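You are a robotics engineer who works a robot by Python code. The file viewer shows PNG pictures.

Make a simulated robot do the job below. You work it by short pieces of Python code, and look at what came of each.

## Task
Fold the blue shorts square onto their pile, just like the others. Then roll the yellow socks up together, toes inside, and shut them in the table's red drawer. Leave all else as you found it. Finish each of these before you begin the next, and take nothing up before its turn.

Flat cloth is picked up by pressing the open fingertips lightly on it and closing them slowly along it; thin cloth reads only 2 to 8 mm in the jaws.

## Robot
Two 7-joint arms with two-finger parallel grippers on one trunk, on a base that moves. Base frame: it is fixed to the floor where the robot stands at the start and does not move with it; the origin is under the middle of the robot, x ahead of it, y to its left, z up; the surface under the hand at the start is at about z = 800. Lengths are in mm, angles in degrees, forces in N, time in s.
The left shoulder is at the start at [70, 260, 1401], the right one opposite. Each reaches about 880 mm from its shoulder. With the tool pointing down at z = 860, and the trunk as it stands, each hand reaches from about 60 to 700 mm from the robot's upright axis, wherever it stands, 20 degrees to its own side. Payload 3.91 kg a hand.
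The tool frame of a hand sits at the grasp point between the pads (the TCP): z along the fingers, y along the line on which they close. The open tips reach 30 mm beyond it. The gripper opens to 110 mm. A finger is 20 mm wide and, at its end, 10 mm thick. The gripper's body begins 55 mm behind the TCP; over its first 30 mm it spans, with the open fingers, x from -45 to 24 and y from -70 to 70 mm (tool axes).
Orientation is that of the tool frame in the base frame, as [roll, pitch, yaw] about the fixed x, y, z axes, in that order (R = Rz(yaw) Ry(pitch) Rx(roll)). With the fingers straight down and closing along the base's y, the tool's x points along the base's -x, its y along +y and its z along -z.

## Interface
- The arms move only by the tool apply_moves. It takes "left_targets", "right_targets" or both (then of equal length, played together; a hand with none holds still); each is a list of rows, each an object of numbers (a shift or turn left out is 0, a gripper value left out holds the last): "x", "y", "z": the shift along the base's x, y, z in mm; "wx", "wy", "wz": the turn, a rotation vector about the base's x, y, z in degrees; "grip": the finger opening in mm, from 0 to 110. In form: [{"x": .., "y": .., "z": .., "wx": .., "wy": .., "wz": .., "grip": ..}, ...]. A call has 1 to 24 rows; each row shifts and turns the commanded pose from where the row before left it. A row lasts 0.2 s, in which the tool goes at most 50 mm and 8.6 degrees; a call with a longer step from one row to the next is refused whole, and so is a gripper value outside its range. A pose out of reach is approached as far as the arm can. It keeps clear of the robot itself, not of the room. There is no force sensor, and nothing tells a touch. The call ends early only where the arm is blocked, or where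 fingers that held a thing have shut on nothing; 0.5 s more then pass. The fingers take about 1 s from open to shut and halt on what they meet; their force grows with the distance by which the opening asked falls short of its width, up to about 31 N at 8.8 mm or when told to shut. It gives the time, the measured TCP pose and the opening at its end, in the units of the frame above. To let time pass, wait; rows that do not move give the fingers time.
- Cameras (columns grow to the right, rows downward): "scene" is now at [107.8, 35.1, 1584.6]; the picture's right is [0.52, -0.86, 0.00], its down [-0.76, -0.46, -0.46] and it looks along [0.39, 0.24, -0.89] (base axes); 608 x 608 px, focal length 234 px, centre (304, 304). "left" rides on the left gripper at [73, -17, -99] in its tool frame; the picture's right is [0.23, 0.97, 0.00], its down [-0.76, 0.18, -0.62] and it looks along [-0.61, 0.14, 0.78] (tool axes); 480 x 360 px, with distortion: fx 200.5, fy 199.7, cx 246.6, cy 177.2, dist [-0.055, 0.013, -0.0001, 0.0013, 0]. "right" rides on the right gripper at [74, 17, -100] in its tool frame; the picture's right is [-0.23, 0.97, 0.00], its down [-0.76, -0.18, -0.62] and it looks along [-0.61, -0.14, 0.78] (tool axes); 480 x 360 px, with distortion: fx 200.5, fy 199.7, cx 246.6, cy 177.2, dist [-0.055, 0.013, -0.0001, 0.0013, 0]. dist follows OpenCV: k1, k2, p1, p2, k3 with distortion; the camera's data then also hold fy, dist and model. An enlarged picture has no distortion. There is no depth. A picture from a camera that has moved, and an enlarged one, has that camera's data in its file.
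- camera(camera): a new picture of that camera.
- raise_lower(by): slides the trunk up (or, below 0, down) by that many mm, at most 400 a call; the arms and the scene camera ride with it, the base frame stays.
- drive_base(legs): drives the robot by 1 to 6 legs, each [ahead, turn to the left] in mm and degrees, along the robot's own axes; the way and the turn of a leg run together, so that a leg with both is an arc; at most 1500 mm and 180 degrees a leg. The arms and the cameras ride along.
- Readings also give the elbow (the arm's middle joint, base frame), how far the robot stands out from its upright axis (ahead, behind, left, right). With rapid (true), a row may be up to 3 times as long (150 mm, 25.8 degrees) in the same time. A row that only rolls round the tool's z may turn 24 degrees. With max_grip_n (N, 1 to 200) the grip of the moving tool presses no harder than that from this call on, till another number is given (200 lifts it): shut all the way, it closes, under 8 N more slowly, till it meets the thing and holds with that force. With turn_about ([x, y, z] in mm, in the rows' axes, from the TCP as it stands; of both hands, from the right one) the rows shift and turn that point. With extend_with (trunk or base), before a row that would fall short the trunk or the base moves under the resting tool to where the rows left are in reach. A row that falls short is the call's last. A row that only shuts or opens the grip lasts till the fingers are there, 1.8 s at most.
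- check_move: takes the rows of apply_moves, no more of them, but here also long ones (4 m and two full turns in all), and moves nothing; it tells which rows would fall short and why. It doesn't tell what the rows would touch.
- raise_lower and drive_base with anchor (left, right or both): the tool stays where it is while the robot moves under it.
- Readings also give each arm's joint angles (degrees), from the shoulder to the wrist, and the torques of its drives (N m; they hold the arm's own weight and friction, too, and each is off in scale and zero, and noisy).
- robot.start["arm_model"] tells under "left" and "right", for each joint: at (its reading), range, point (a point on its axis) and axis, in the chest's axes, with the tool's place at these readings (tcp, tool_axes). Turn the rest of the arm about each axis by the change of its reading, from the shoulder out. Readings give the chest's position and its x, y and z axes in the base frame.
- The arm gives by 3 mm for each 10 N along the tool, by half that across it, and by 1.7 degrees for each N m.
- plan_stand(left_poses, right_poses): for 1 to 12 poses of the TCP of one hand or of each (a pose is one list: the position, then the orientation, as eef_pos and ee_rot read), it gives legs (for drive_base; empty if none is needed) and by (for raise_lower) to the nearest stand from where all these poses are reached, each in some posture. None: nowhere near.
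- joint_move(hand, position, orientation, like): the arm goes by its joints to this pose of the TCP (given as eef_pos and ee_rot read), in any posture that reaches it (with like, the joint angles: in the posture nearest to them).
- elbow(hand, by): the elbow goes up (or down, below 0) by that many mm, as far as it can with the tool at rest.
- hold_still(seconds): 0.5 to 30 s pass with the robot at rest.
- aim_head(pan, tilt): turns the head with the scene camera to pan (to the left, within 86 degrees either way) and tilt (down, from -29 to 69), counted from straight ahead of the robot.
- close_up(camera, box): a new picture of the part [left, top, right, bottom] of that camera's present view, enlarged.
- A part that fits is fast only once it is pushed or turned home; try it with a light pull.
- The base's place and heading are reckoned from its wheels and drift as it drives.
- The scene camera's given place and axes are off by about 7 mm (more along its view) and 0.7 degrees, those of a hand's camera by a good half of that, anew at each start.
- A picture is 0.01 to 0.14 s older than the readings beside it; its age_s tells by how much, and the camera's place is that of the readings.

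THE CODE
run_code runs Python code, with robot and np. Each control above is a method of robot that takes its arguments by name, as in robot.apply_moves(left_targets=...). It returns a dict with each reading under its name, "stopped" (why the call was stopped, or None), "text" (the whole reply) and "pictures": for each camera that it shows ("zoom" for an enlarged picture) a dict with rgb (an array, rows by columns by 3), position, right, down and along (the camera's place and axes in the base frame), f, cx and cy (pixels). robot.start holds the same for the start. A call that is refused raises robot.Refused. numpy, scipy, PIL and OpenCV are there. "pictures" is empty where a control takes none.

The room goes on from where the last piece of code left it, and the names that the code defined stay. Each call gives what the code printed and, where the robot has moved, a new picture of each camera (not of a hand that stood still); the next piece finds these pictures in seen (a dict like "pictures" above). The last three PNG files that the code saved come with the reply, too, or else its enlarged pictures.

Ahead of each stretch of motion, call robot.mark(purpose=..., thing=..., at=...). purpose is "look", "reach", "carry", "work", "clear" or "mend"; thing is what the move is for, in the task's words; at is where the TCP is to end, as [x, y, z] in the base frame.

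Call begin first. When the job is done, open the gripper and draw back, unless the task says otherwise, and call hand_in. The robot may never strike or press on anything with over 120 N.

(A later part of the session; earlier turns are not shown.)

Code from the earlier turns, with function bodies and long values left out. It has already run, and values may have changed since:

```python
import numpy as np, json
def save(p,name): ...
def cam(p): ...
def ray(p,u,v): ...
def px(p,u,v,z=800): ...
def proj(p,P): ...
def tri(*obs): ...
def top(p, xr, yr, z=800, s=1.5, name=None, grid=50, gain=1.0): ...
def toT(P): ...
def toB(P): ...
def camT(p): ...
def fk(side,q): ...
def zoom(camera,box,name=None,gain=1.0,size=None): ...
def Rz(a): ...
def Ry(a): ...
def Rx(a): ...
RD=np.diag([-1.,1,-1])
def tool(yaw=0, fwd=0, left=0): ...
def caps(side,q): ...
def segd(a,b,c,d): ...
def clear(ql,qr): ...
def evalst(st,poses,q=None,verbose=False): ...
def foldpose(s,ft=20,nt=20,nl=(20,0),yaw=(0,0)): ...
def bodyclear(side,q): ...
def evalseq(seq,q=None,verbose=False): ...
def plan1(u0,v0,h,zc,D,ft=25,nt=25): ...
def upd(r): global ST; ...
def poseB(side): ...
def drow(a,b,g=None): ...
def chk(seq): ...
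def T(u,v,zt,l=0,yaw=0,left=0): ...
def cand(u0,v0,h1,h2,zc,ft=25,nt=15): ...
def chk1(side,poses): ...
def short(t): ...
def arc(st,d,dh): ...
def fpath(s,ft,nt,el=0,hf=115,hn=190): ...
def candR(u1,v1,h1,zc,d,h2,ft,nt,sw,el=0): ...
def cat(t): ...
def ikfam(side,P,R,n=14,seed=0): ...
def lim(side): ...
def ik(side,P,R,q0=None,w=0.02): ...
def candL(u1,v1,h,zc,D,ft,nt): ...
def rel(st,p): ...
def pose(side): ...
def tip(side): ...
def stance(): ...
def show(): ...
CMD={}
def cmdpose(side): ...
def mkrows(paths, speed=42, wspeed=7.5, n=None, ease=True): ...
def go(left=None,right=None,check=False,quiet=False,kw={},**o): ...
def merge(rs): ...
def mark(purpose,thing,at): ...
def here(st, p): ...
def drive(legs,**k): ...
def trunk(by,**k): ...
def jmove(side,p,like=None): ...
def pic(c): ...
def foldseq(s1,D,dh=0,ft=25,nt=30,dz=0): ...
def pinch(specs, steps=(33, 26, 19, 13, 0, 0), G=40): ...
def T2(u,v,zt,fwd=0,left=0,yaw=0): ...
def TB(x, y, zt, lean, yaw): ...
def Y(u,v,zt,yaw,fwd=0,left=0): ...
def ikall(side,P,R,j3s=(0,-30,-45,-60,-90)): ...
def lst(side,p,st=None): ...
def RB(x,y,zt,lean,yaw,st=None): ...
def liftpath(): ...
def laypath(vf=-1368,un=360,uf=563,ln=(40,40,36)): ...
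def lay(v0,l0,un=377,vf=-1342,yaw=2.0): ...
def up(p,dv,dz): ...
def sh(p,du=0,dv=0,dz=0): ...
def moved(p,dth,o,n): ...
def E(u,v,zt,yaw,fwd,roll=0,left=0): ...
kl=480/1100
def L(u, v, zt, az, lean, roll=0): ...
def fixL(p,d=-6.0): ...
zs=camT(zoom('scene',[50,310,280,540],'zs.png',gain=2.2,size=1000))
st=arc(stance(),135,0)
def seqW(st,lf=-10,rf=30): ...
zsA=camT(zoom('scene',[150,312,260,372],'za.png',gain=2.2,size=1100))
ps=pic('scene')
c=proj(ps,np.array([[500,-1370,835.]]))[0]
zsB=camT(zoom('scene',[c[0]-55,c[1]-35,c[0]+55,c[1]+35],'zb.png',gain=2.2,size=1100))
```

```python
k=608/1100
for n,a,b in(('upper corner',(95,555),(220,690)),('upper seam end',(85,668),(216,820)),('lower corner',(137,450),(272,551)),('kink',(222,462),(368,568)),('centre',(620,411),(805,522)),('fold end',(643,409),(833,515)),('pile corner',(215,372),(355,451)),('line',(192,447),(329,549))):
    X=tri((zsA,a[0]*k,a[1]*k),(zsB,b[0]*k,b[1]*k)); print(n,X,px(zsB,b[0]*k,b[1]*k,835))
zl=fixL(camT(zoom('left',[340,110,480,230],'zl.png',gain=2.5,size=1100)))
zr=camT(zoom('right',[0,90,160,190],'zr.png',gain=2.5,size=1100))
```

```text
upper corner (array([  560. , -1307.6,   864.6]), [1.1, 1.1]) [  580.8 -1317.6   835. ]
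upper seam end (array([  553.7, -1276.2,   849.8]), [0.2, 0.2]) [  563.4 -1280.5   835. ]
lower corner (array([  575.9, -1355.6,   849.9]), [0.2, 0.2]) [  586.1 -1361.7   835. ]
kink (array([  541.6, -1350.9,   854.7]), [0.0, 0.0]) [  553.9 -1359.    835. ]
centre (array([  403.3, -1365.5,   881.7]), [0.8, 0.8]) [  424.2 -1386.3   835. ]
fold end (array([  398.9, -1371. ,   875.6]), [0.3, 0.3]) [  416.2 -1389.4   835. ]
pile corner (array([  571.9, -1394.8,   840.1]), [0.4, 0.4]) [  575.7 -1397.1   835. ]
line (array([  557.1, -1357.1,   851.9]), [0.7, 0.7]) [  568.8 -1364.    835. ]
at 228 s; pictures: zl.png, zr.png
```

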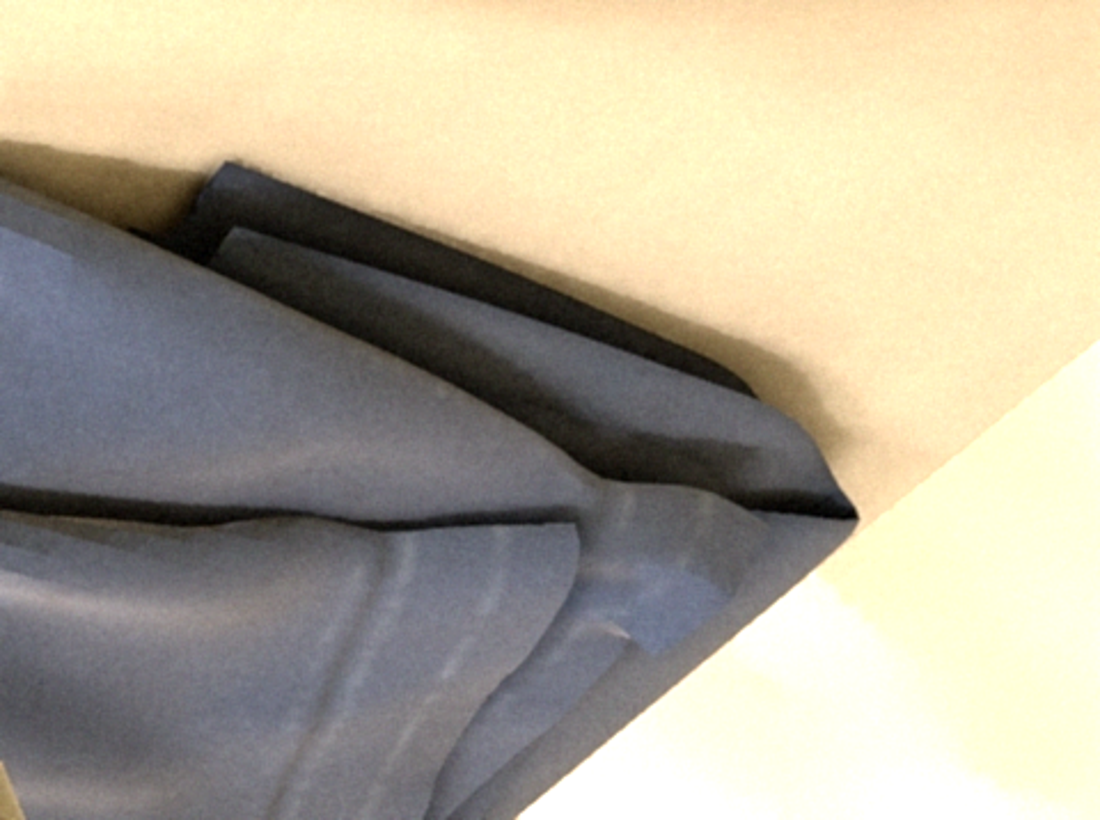

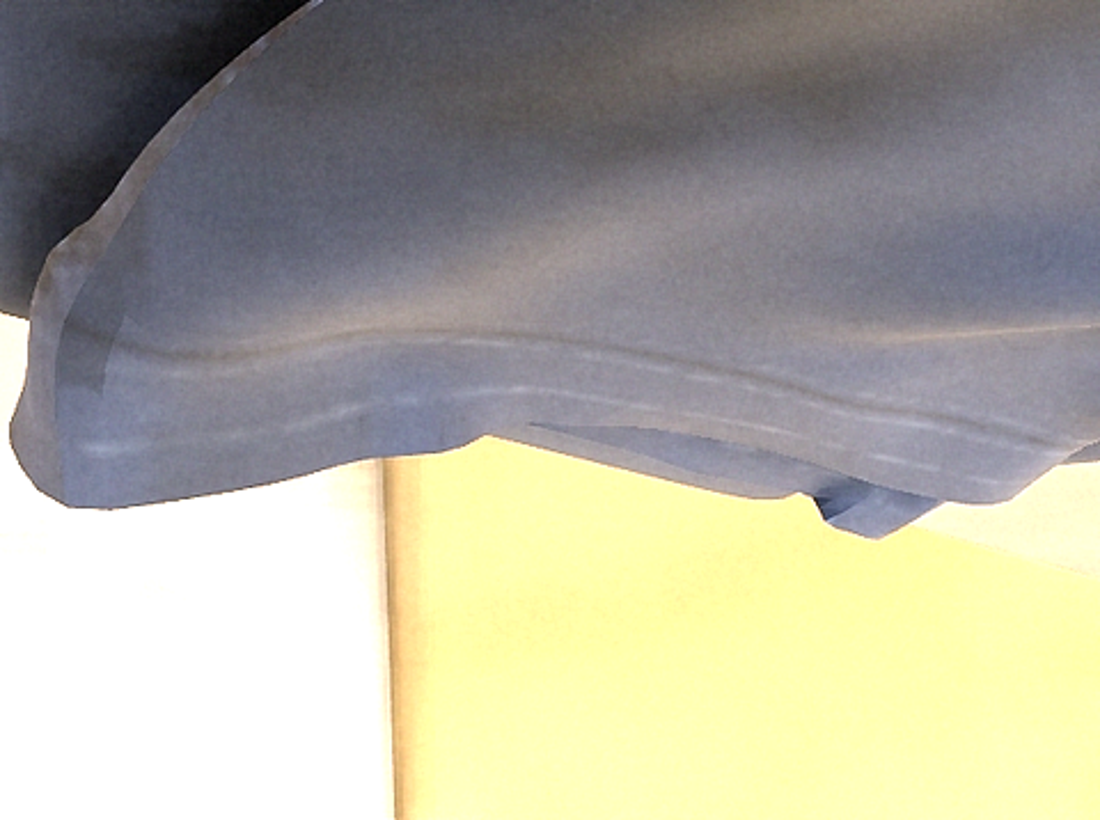

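```python
mark('reach','blue shorts: waistband',(550,-1330,885))
Lp=[(*E(585,-1200,925,-172,0),40),(*L(556,-1342,888,108,25),36)]
Rp=[(*E(415,-1260,925,5,38),52),(*E(428,-1372,900,10,30),52)]
if go(left=Lp,right=Rp,check=True): go(left=Lp,right=Rp)
zl=fixL(camT(zoom('left',[130,50,370,230],'zl.png',gain=2.5,size=1100)))
zr=camT(zoom('right',[130,50,370,230],'zr.png',gain=2.5,size=1100))
```

```text
9 rows: every row is in reach
t 232.8 stance (100.7, -962.0, np.float64(-59.54), 1312.8) stopped None
left tip [  556.8 -1341.8   887.8] zdir [-0.13  0.39 -0.91] ydir [ 0.28 -0.87 -0.41] w 35.5 q [84.6, -4.9, -145.2, 35.9, -73.7, 52.3, 26.7]
right tip [  429.2 -1374.1   899.3] zdir [ 0.5   0.   -0.87] ydir [-0.15  0.98 -0.09] w 52.8 q [59.8, 8.6, -75.5, 88.7, -63.4, -34.9, 79.4]
at 233 s; pictures: scene, right, left, zl.png, zr.png
```

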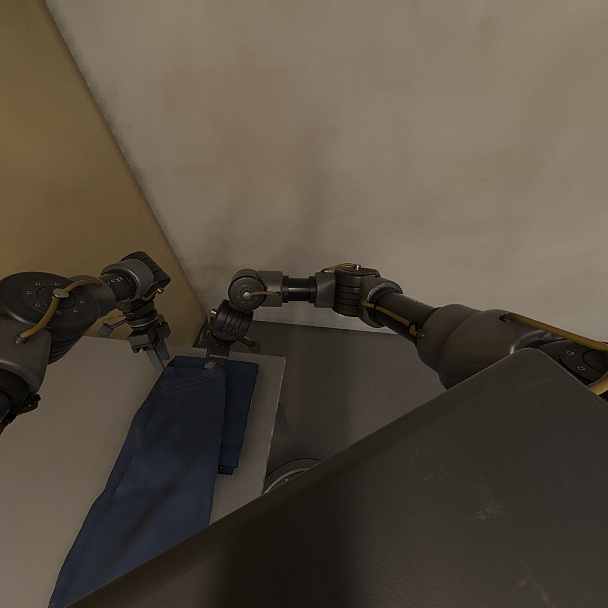

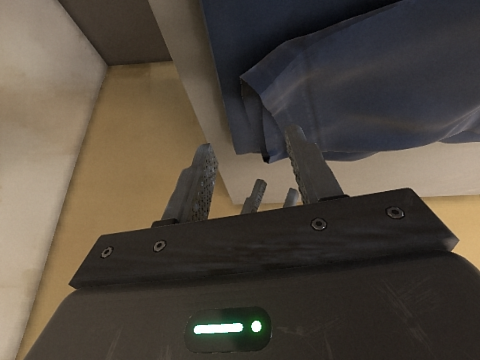

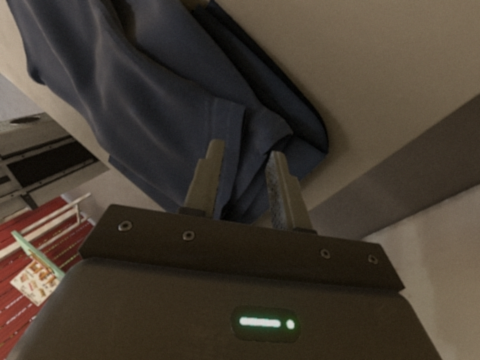

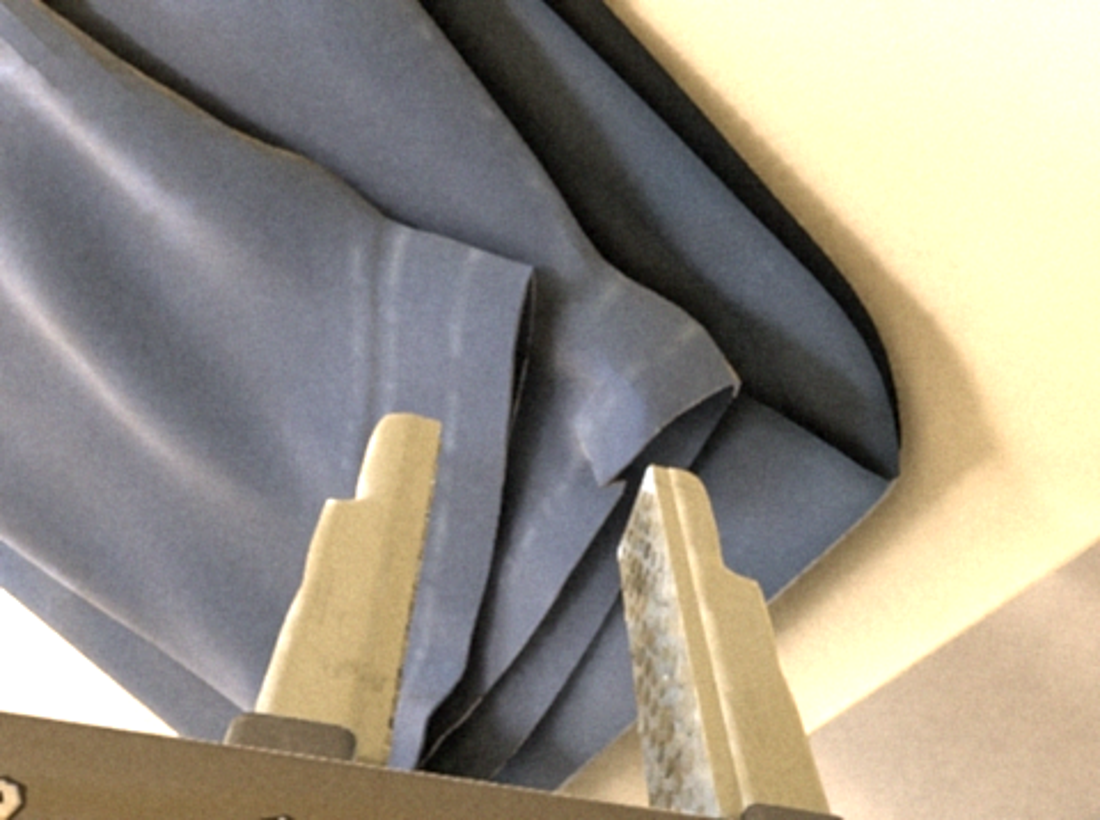

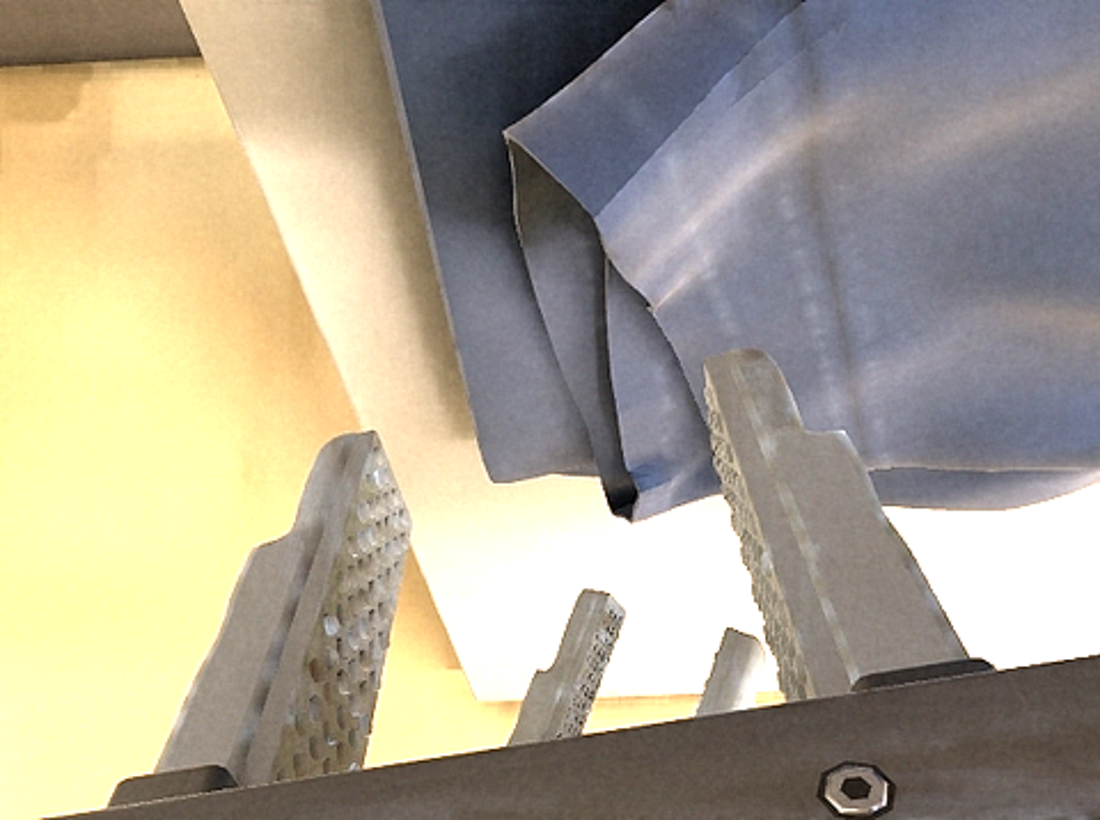

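```python
P,R=pose('right')
for x in(10,-10):
  for y in(26.4,-26.4):
    print('R',x,y,(proj(zr,(P+R@np.array([x,y,30]))[None])*1100/480).round())
P,R=pose('left')
for x in(10,-10):
  for y in(17.8,-17.8):
    print('L',x,y,(proj(zl,(P+R@np.array([x,y,30]))[None])*1100/480).round())
print('lower corner',tri((zl,738*kl,385*kl),(zr,632*kl,520*kl)),tri((zl,738*kl,385*kl),(zsB,272*k,551*k)))
print('pile corner',tri((zl,893*kl,480*kl),(zr,493*kl,482*kl)),tri((zl,893*kl,480*kl),(zsB,355*k,451*k)))
print('upper corner',tri((zl,533*kl,268*kl),(zsB,220*k,690*k)))
print('upper seam end',tri((zl,388*kl,218*kl),(zsB,216*k,820*k)),tri((zl,388*kl,218*kl),(zr,868*kl,468*kl)))
print('kink',tri((zl,603*kl,486*kl),(zsB,360*k,568*k)))
print('fold end',tri((zr,505*kl,132*kl),(zsB,833*k,515*k)))
print('centre',tri((zr,597*kl,217*kl),(zsB,805*k,522*k)))
for a in((520,230),(545,330),(600,470)): print(px(zr,a[0]*kl,a[1]*kl,835))
for a in((380,0),(440,270),(490,480)): print('pile edge',px(zr,a[0]*kl,a[1]*kl,822))
for a in((522,330),(500,500),(467,670)): print('upper edge',px(zl,a[0]*kl,a[1]*kl,850))
for a in((710,440),(620,600),(500,775)): print('lowest edge',px(zl,a[0]*kl,a[1]*kl,835))
```

```text
R 10 26.4 [[686. 359.]]
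R 10 -26.4 [[369. 427.]]
R -10 26.4 [[700. 466.]]
R -10 -26.4 [[407. 523.]]
L 10 17.8 [[656. 458.]]
L 10 -17.8 [[439. 413.]]
L -10 17.8 [[621. 554.]]
L -10 -17.8 [[421. 516.]]
lower corner (array([  574.7, -1352.3,   845.6]), [5.6, 5.6]) (array([  576.7, -1356.9,   848.7]), [0.9, 0.9])
pile corner (array([  573.5, -1394.9,   828.9]), [0.5, 0.5]) (array([  575.4, -1395.3,   835.4]), [1.5, 1.5])
upper corner (array([  570. , -1312.9,   850.6]), [0.9, 0.9])
upper seam end (array([  556.2, -1279.3,   844.5]), [1.9, 1.9]) (array([  552. , -1275.6,   840.3]), [3.3, 3.3])
kink (array([  544.2, -1350.3,   854.6]), [0.4, 0.4])
fold end (array([  405.9, -1378.1,   856.1]), [1.9, 1.9])
centre (array([  403.9, -1364.9,   877.4]), [2.6, 2.6])
[  447.9 -1376.9   835. ]
[  482.4 -1372.8   835. ]
[  556.9 -1357.5   835. ]
pile edge [  404.9 -1398.6   822. ]
pile edge [  473.6 -1398.2   822. ]
pile edge [  584.5 -1396.4   822. ]
upper edge [  557.7 -1317.9   850. ]
upper edge [  521.4 -1333.8   850. ]
upper edge [  471.4 -1352.3   850. ]
lowest edge [  557.7 -1361.3   835. ]
lowest edge [  509.6 -1370.6   835. ]
lowest edge [  428.3 -1380.4   835. ]
at 233 s; pictures: none, as the robot has not moved
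```

```python
def Z(u,v,zt,yaw,fwd=0,left=0,flip=False):
    # lean first, then yaw: the closing line stays level unless left is given
    R=Rz(yaw)@Rx(left)@Ry(-fwd)@(Rz(180) if flip else np.eye(3))@RD; return (np.array([u,v,zt],float)-30*R[:,2],R)
mark('reach','blue shorts: waistband',(550,-1335,839))
Lp=[(*Z(550,-1335.5,868,11,0,0,True),72),(*Z(550,-1335.5,839.5,11,0,0,True),72)]
Rp=[(*Z(430,-1367,872,8,28,4),54),(*Z(430,-1367,838.5,8,28,4),54)]
if go(left=Lp,right=Rp,check=True):
    go(left=Lp,right=Rp,speed=25)
zl=fixL(camT(zoom('left',[130,70,370,250],'zl.png',gain=2.5,size=1100)))
zr=camT(zoom('right',[130,70,370,250],'zr.png',gain=2.5,size=1100))
```

```text
5 rows: every row is in reach
t 234.4 stance (100.7, -962.0, np.float64(-59.54), 1312.5) stopped None
left tip [  550.6 -1335.5   840.7] zdir [ 0.   -0.01 -1.  ] ydir [ 0.19 -0.98  0.01] w 71.5 q [84.6, 19.3, -120.3, 80.6, -57.2, -0.3, 43.4]
right tip [  431.3 -1369.4   839.9] zdir [ 0.46  0.13 -0.88] ydir [-0.14  0.99  0.08] w 52.8 q [55.8, 6.5, -75.5, 74.9, -58.7, -25.2, 71.1]
at 234 s; pictures: scene, right, left, zl.png, zr.png
```

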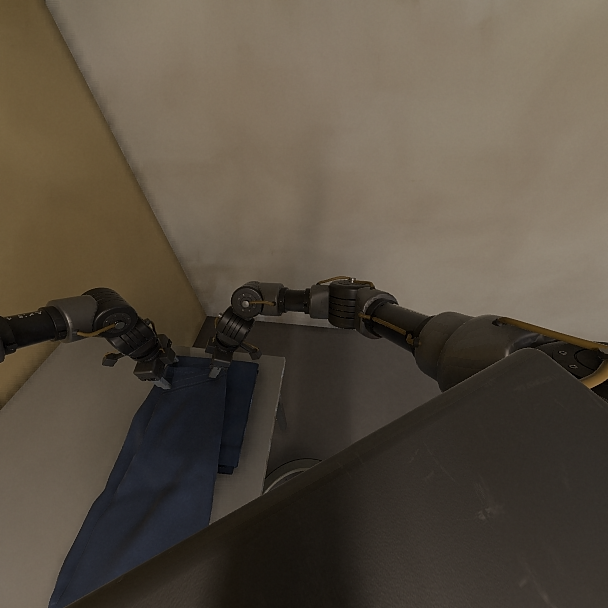

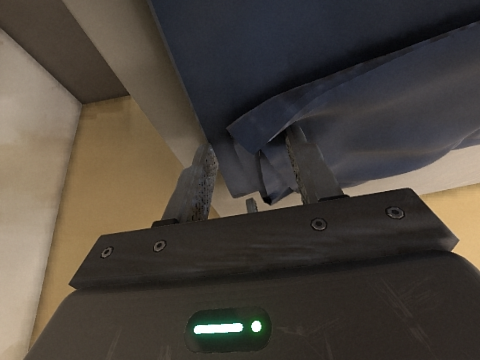

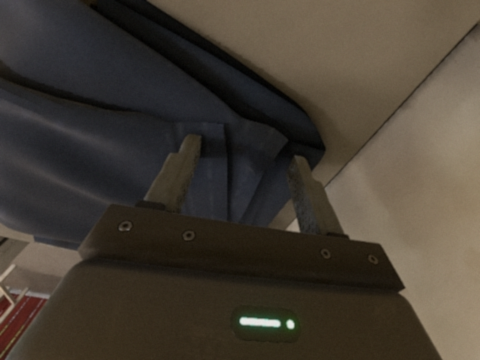

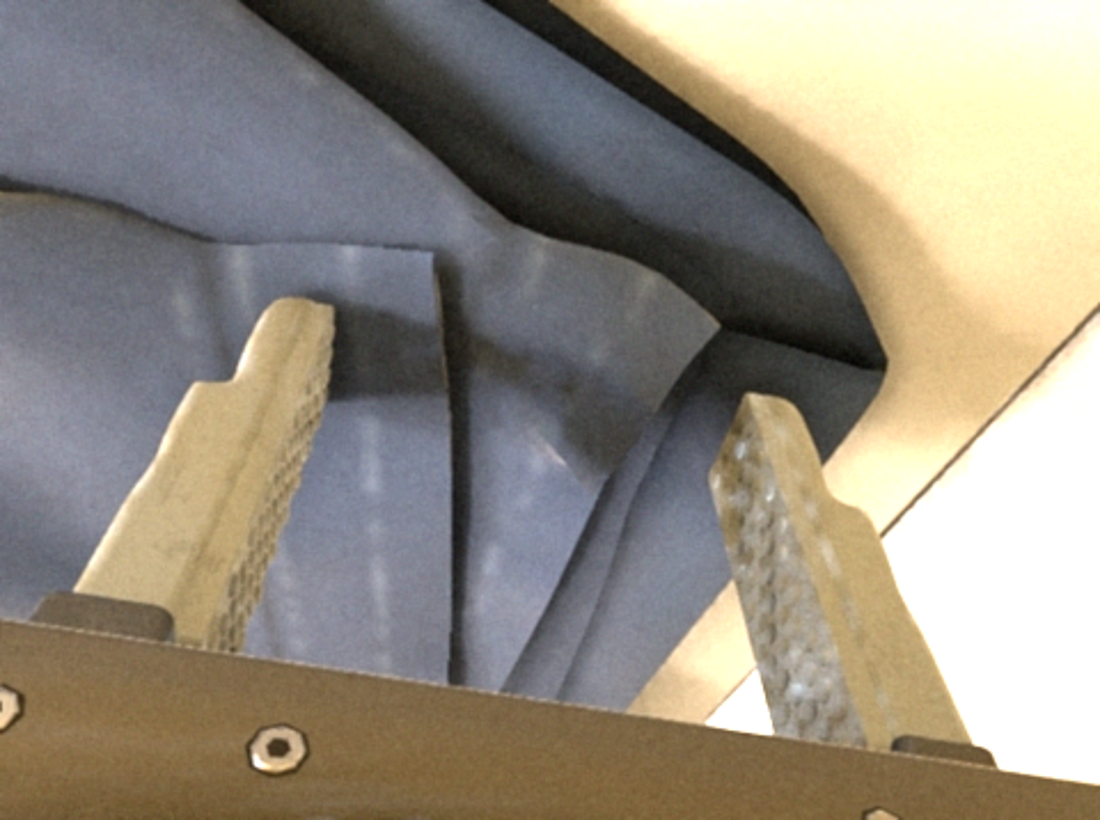

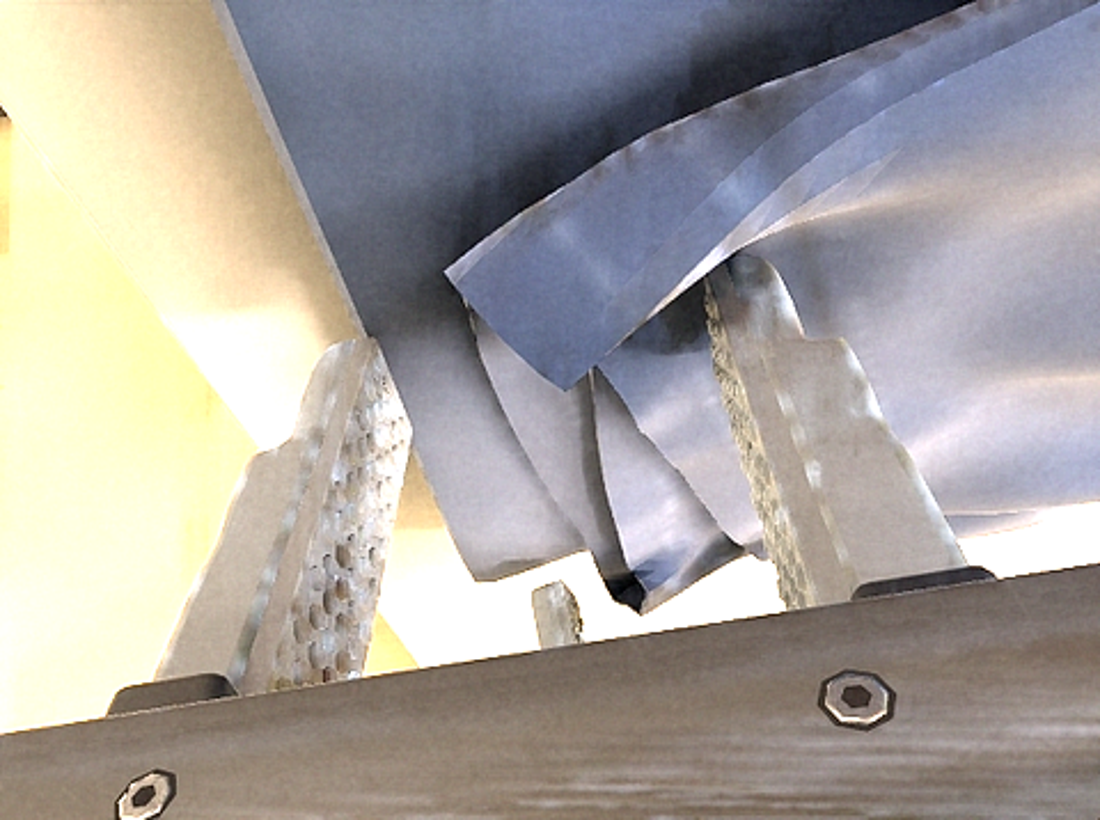

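```python
mark('work','blue shorts: square the waist corners',(554,-1355,839))
y=np.array([0.19,-0.98,0])
rows=[]; 
for g in (64,56,48,40,32):
    b=toB(y*4+np.array([0,0,-0.1])); rows.append(dict(x=float(b[0]),y=float(b[1]),z=float(b[2]),grip=g))
c=cmdpose('left'); CMD['left']=(c[0]+y*20+np.array([0,0,-.5]),c[1])
upd(robot.apply_moves(left_targets=rows)); show()
zl=fixL(camT(zoom('left',[130,70,370,250],'zl.png',gain=2.5,size=1100)))
zs=camT(zoom('scene',[40,340,290,590]))
top(zs,(250,680),(-1480,-900),z=835,s=1.7,name='t.png',gain=2.2)
```

```text
t 235.9 stance (100.7, -962.0, np.float64(-59.54), 1312.4) stopped None
left tip [  554.8 -1355.2   839.7] zdir [ 0. -0. -1.] ydir [ 0.19 -0.98  0.  ] w 32.0 q [84.2, 16.6, -120.4, 74.3, -57.5, 2.8, 40.8]
right tip [  431.4 -1369.6   839.8] zdir [ 0.46  0.13 -0.88] ydir [-0.14  0.99  0.08] w 52.8 q [55.9, 6.5, -75.4, 74.9, -58.8, -25.1, 71.1]
at 236 s; pictures: scene, left, zl.png, t.png
```

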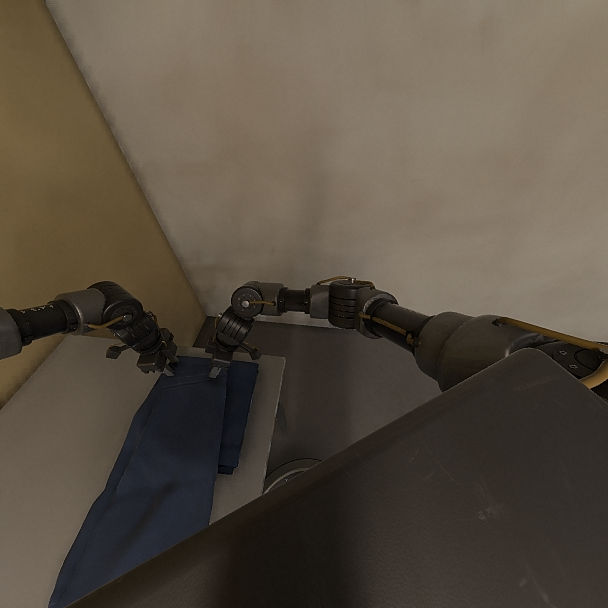

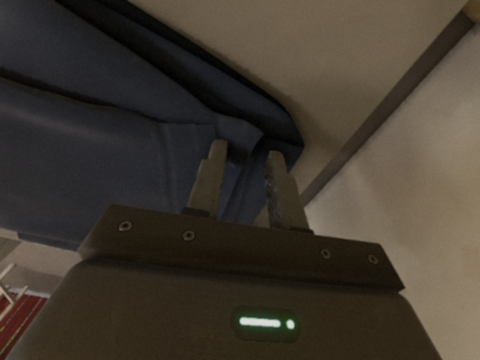

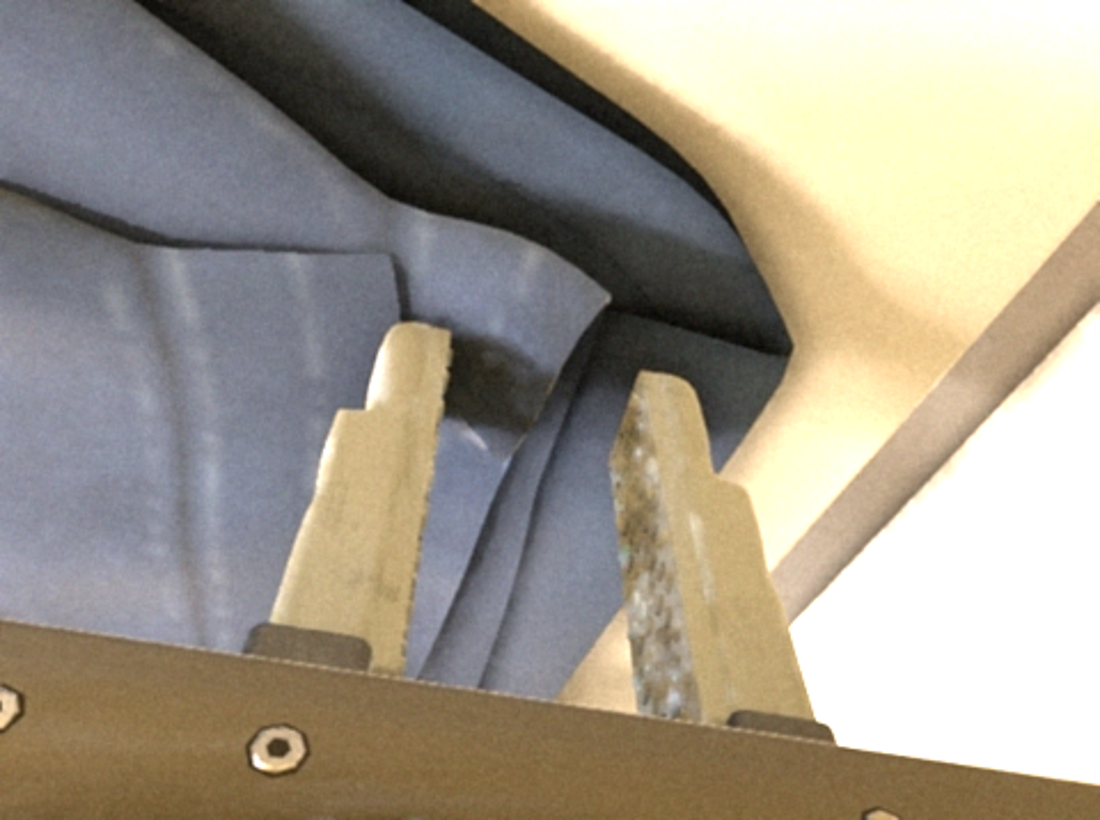

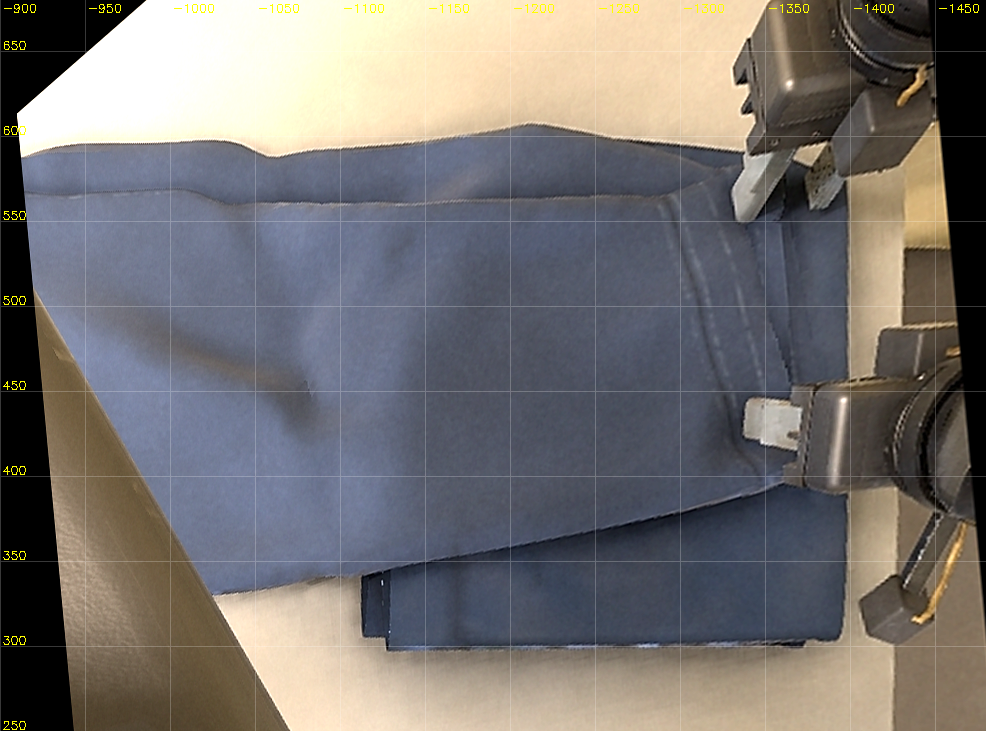

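```python
mark('mend','blue shorts: waist corners',(552,-1338,836))
go(left=[(*Z(555,-1356,858,11,0,0,True),34),(*Z(552,-1339,860,11,0,2,True),62),(*Z(552,-1338,850,11,0,2,True),62),(*Z(552,-1338,835.5,11,0,2,True),62)],n=7)
rows=[]
for g in (55,48,41,34):
    b=toB(y*3.5); rows.append(dict(x=float(b[0]),y=float(b[1]),z=0.,grip=g))
c=cmdpose('left'); CMD['left']=(c[0]+y*14,c[1])
upd(robot.apply_moves(left_targets=rows)); show()
zl=fixL(camT(zoom('left',[130,70,370,250],'zl.png',gain=2.5,size=1100)))
zs=camT(zoom('scene',[40,340,290,590]))
top(zs,(250,680),(-1480,-900),z=835,s=1.7,name='t.png',gain=2.2)
```

```text
t 237.6 stance (100.7, -962.0, np.float64(-59.54), 1311.8) stopped None
left tip [  552.7 -1338.2   837.1] zdir [-0.01  0.03 -1.  ] ydir [ 0.19 -0.98 -0.03] w 62.0 q [84.6, 17.5, -121.5, 76.7, -57.7, 3.5, 42.1]
right tip [  431.4 -1369.4   839.9] zdir [ 0.46  0.13 -0.88] ydir [-0.14  0.99  0.08] w 52.8 q [55.9, 6.5, -75.4, 75.0, -58.8, -25.1, 71.2]
t 238.9 stance (100.7, -962.0, np.float64(-59.54), 1311.8) stopped None
left tip [  554.9 -1349.2   837.4] zdir [-0.01  0.04 -1.  ] ydir [ 0.19 -0.98 -0.04] w 34.8 q [84.3, 15.5, -121.7, 72.3, -58.3, 6.1, 40.2]
right tip [  431.3 -1369.3   840.1] zdir [ 0.46  0.13 -0.88] ydir [-0.14  0.99  0.07] w 52.8 q [55.9, 6.5, -75.4, 75.0, -58.7, -25.2, 71.2]
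at 239 s; pictures: scene, left, zl.png, t.png
```

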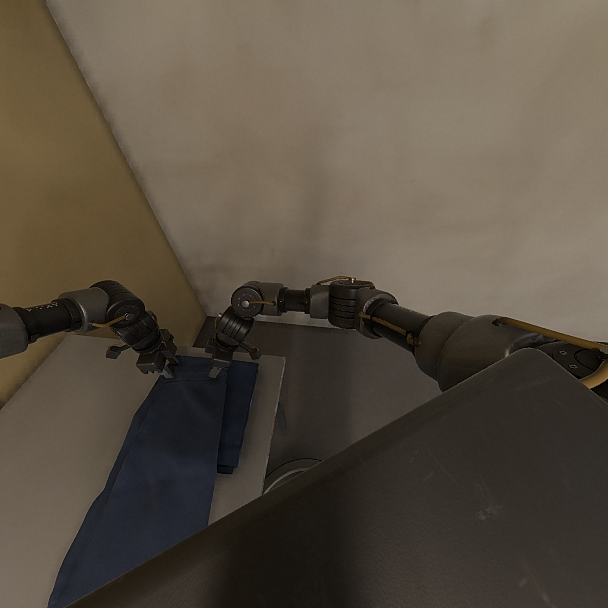

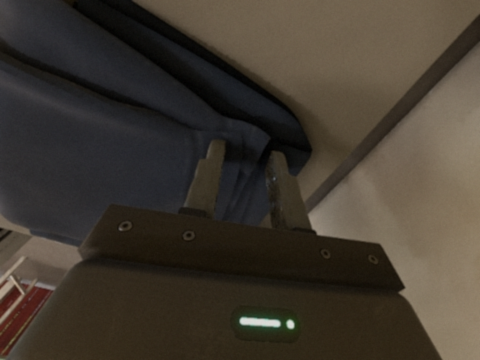

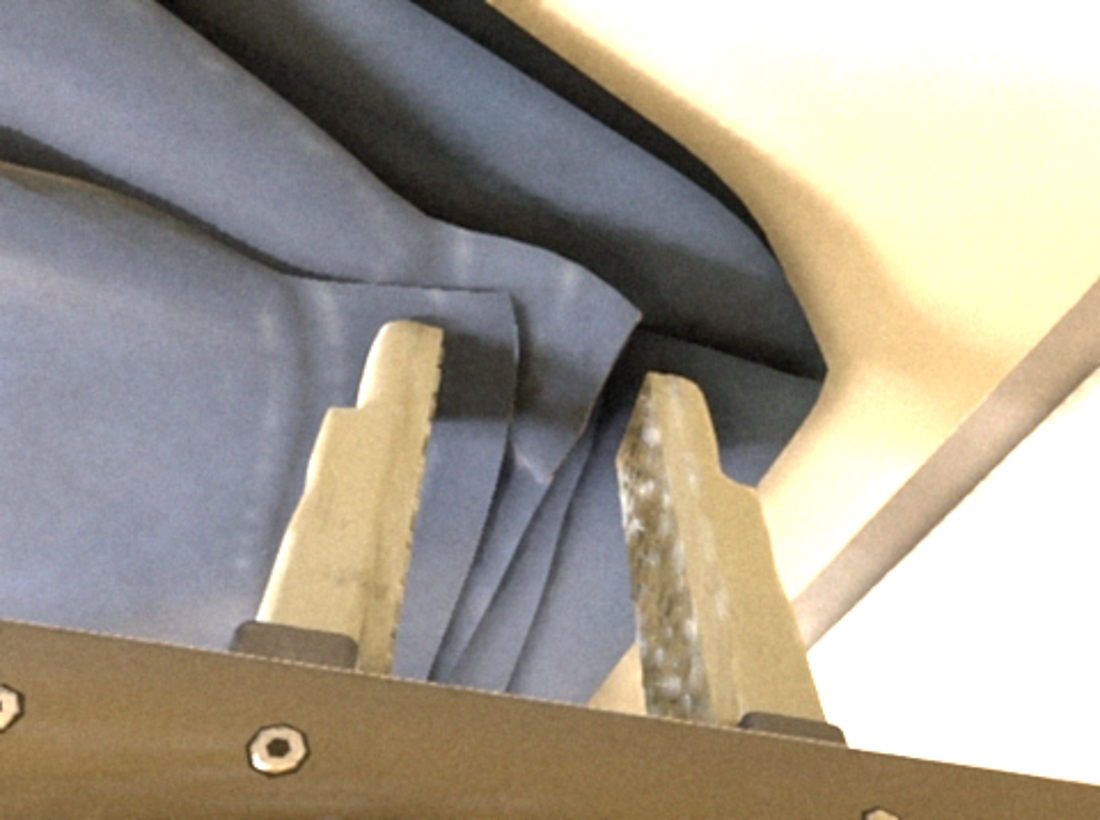

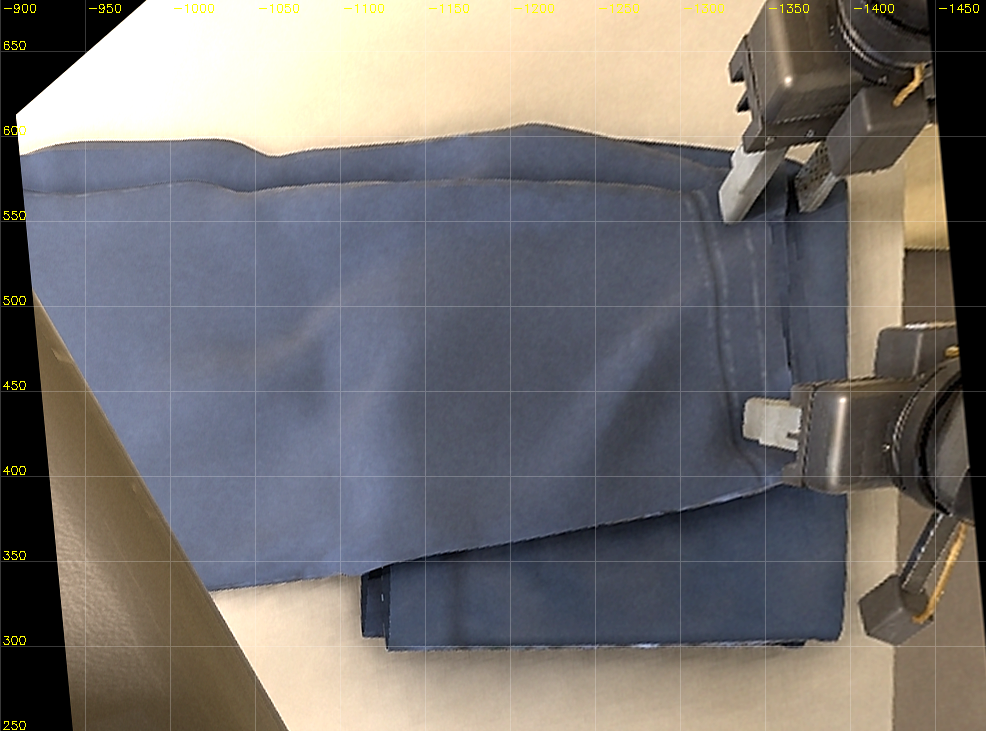

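```python
mark('reach','blue shorts: waistband',(550,-1341,835))
go(left=[(*Z(554,-1351,856,11,0,2,True),36),(*Z(550,-1341,857,11,0,3,True),56),(*Z(550,-1341,848,11,0,3,True),56),(*Z(550,-1341,834.5,11,0,3,True),56)],
   right=[(*Z(430,-1366,838,8,28,4),54)]*3+[(*Z(430,-1365,836.5,8,28,4.5),54)],n=6)
pinch(dict(left=[-1,6,-0.5],right=[0,4,-0.5]),steps=(47,39,31,23,15,0,0),G=55)
zl=fixL(camT(zoom('left',[130,70,370,250],'zl.png',gain=2.5,size=1100)))
zr=camT(zoom('right',[130,70,370,250],'zr.png',gain=2.5,size=1100))
```

```text
t 240.5 stance (100.7, -962.0, np.float64(-59.54), 1311.9) stopped None
left tip [  550.8 -1340.9   836.3] zdir [-0.01  0.05 -1.  ] ydir [ 0.19 -0.98 -0.05] w 56.0 q [84.0, 16.4, -120.9, 74.6, -59.1, 4.5, 41.2]
right tip [  431.3 -1368.2   839.2] zdir [ 0.45  0.14 -0.88] ydir [-0.14  0.99  0.09] w 52.5 q [55.9, 6.2, -75.3, 74.4, -59.3, -24.6, 71.4]
t 243.5 stance (100.8, -962.0, np.float64(-59.54), 1311.8) stopped None
left tip [  547.5 -1335.2   838.4] zdir [-0.01  0.05 -1.  ] ydir [ 0.19 -0.98 -0.05] w 7.0 q [84.2, 17.0, -120.5, 76.3, -59.5, 3.8, 42.0]
right tip [  431.8 -1362.7   840.9] zdir [ 0.47  0.14 -0.87] ydir [-0.14  0.99  0.08] w 6.5 q [55.3, 6.5, -75.2, 75.7, -58.5, -25.4, 71.4]
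at 243 s; pictures: scene, right, left, zl.png, zr.png
```

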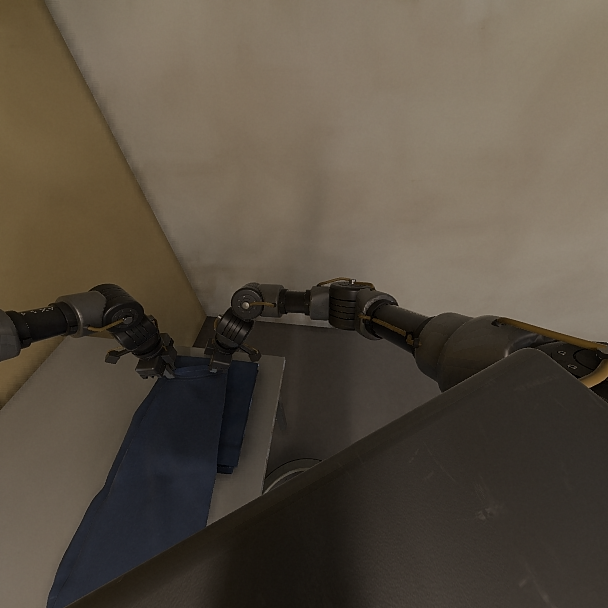

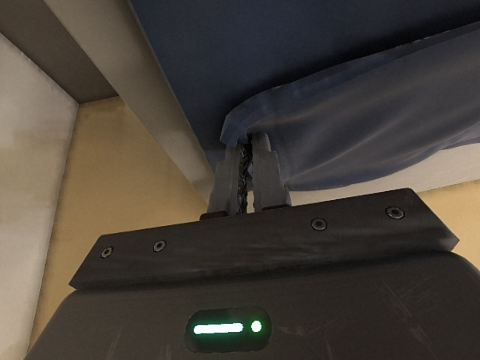

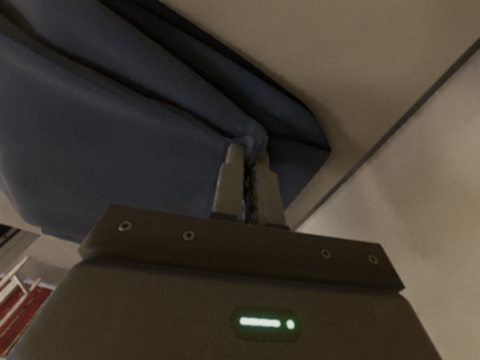

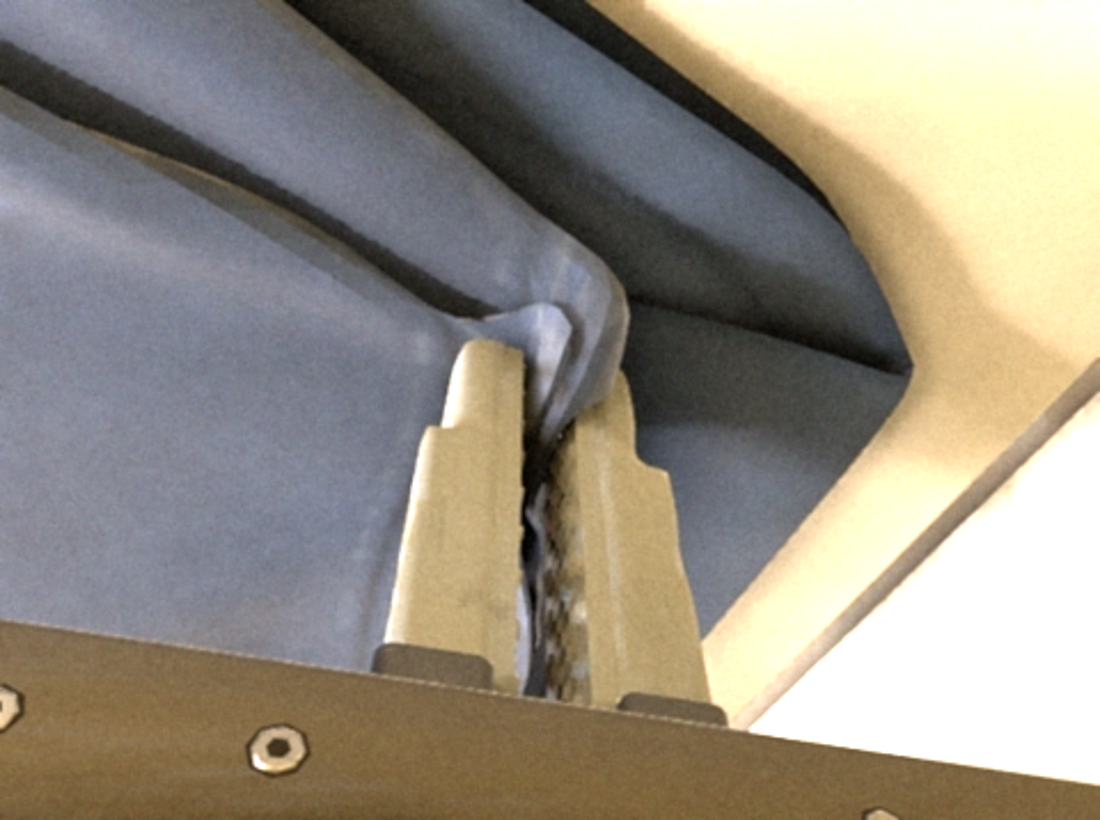

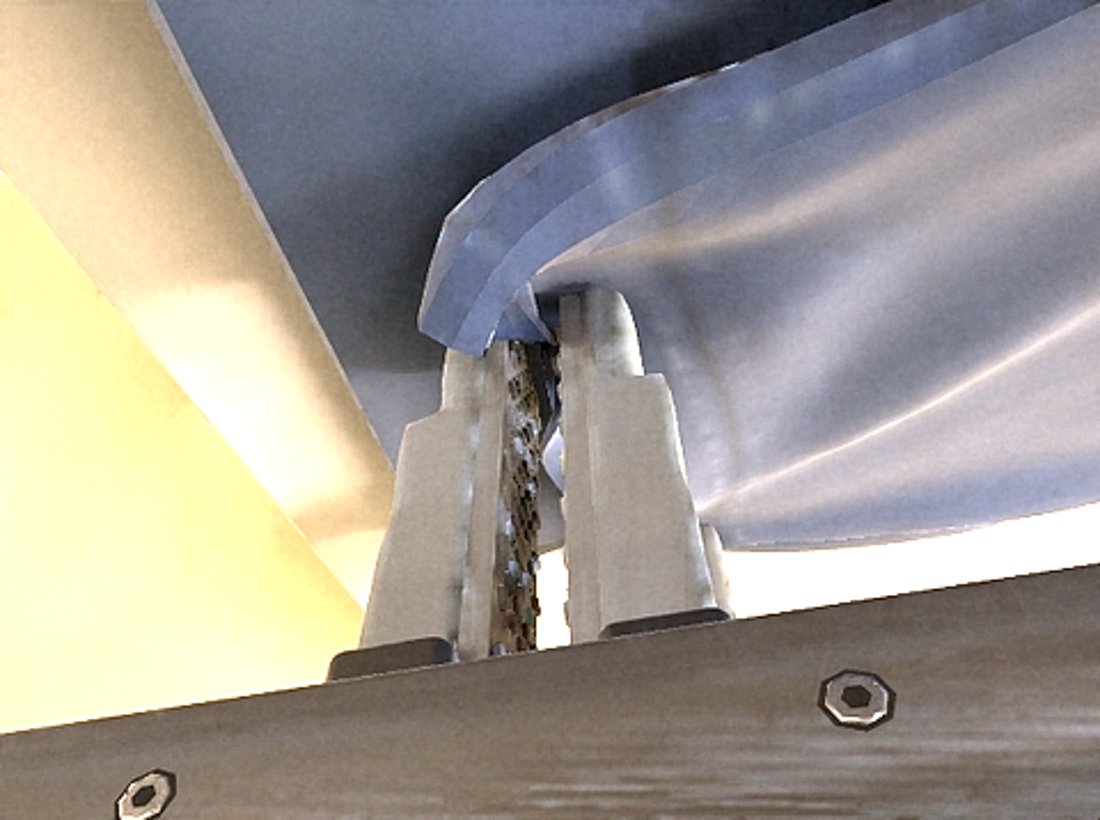

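```python
def both(u,v,z,th,lt=3):
    d=Rz(th)@np.array([118.0,5,0])
    return Z(u+d[0],v+d[1],z-2,th,0,lt,True),Z(u,v,z,th-3,28,lt+1.5)
W=[both(400,-1378,885,7),both(350,-1440,965,1),both(328,-1500,1055,-2)]
mark('work','blue shorts: draw the legs onto the pile',(328,-1500,1055))
Lp=[w[0] for w in W];Rp=[w[1] for w in W]
if go(left=Lp,right=Rp,check=True): go(left=Lp,right=Rp,speed=30)
zs=camT(zoom('scene',[60,290,340,570],'zs.png',gain=2.2,size=1000))
top(zs,(230,680),(-1480,-950),z=835,s=1.7,name='t.png',gain=2.2)
```

```text
8 rows: every row is in reach
t 246.3 stance (100.7, -962.0, np.float64(-59.54), 1312.2) stopped None
left tip [  447.5 -1499.9  1053. ] zdir [-0.    0.05 -1.  ] ydir [-0.04 -1.   -0.05] w 6.0 q [103.2, -16.9, -135.3, 38.4, -69.0, 46.9, 25.6]
right tip [  328.9 -1502.5  1054. ] zdir [ 0.48  0.03 -0.88] ydir [0.08 0.99 0.08] w 2.2 q [83.0, 27.7, -77.2, 97.4, -71.7, -7.0, 102.4]
at 246 s; pictures: scene, right, left, zs.png, t.png
```

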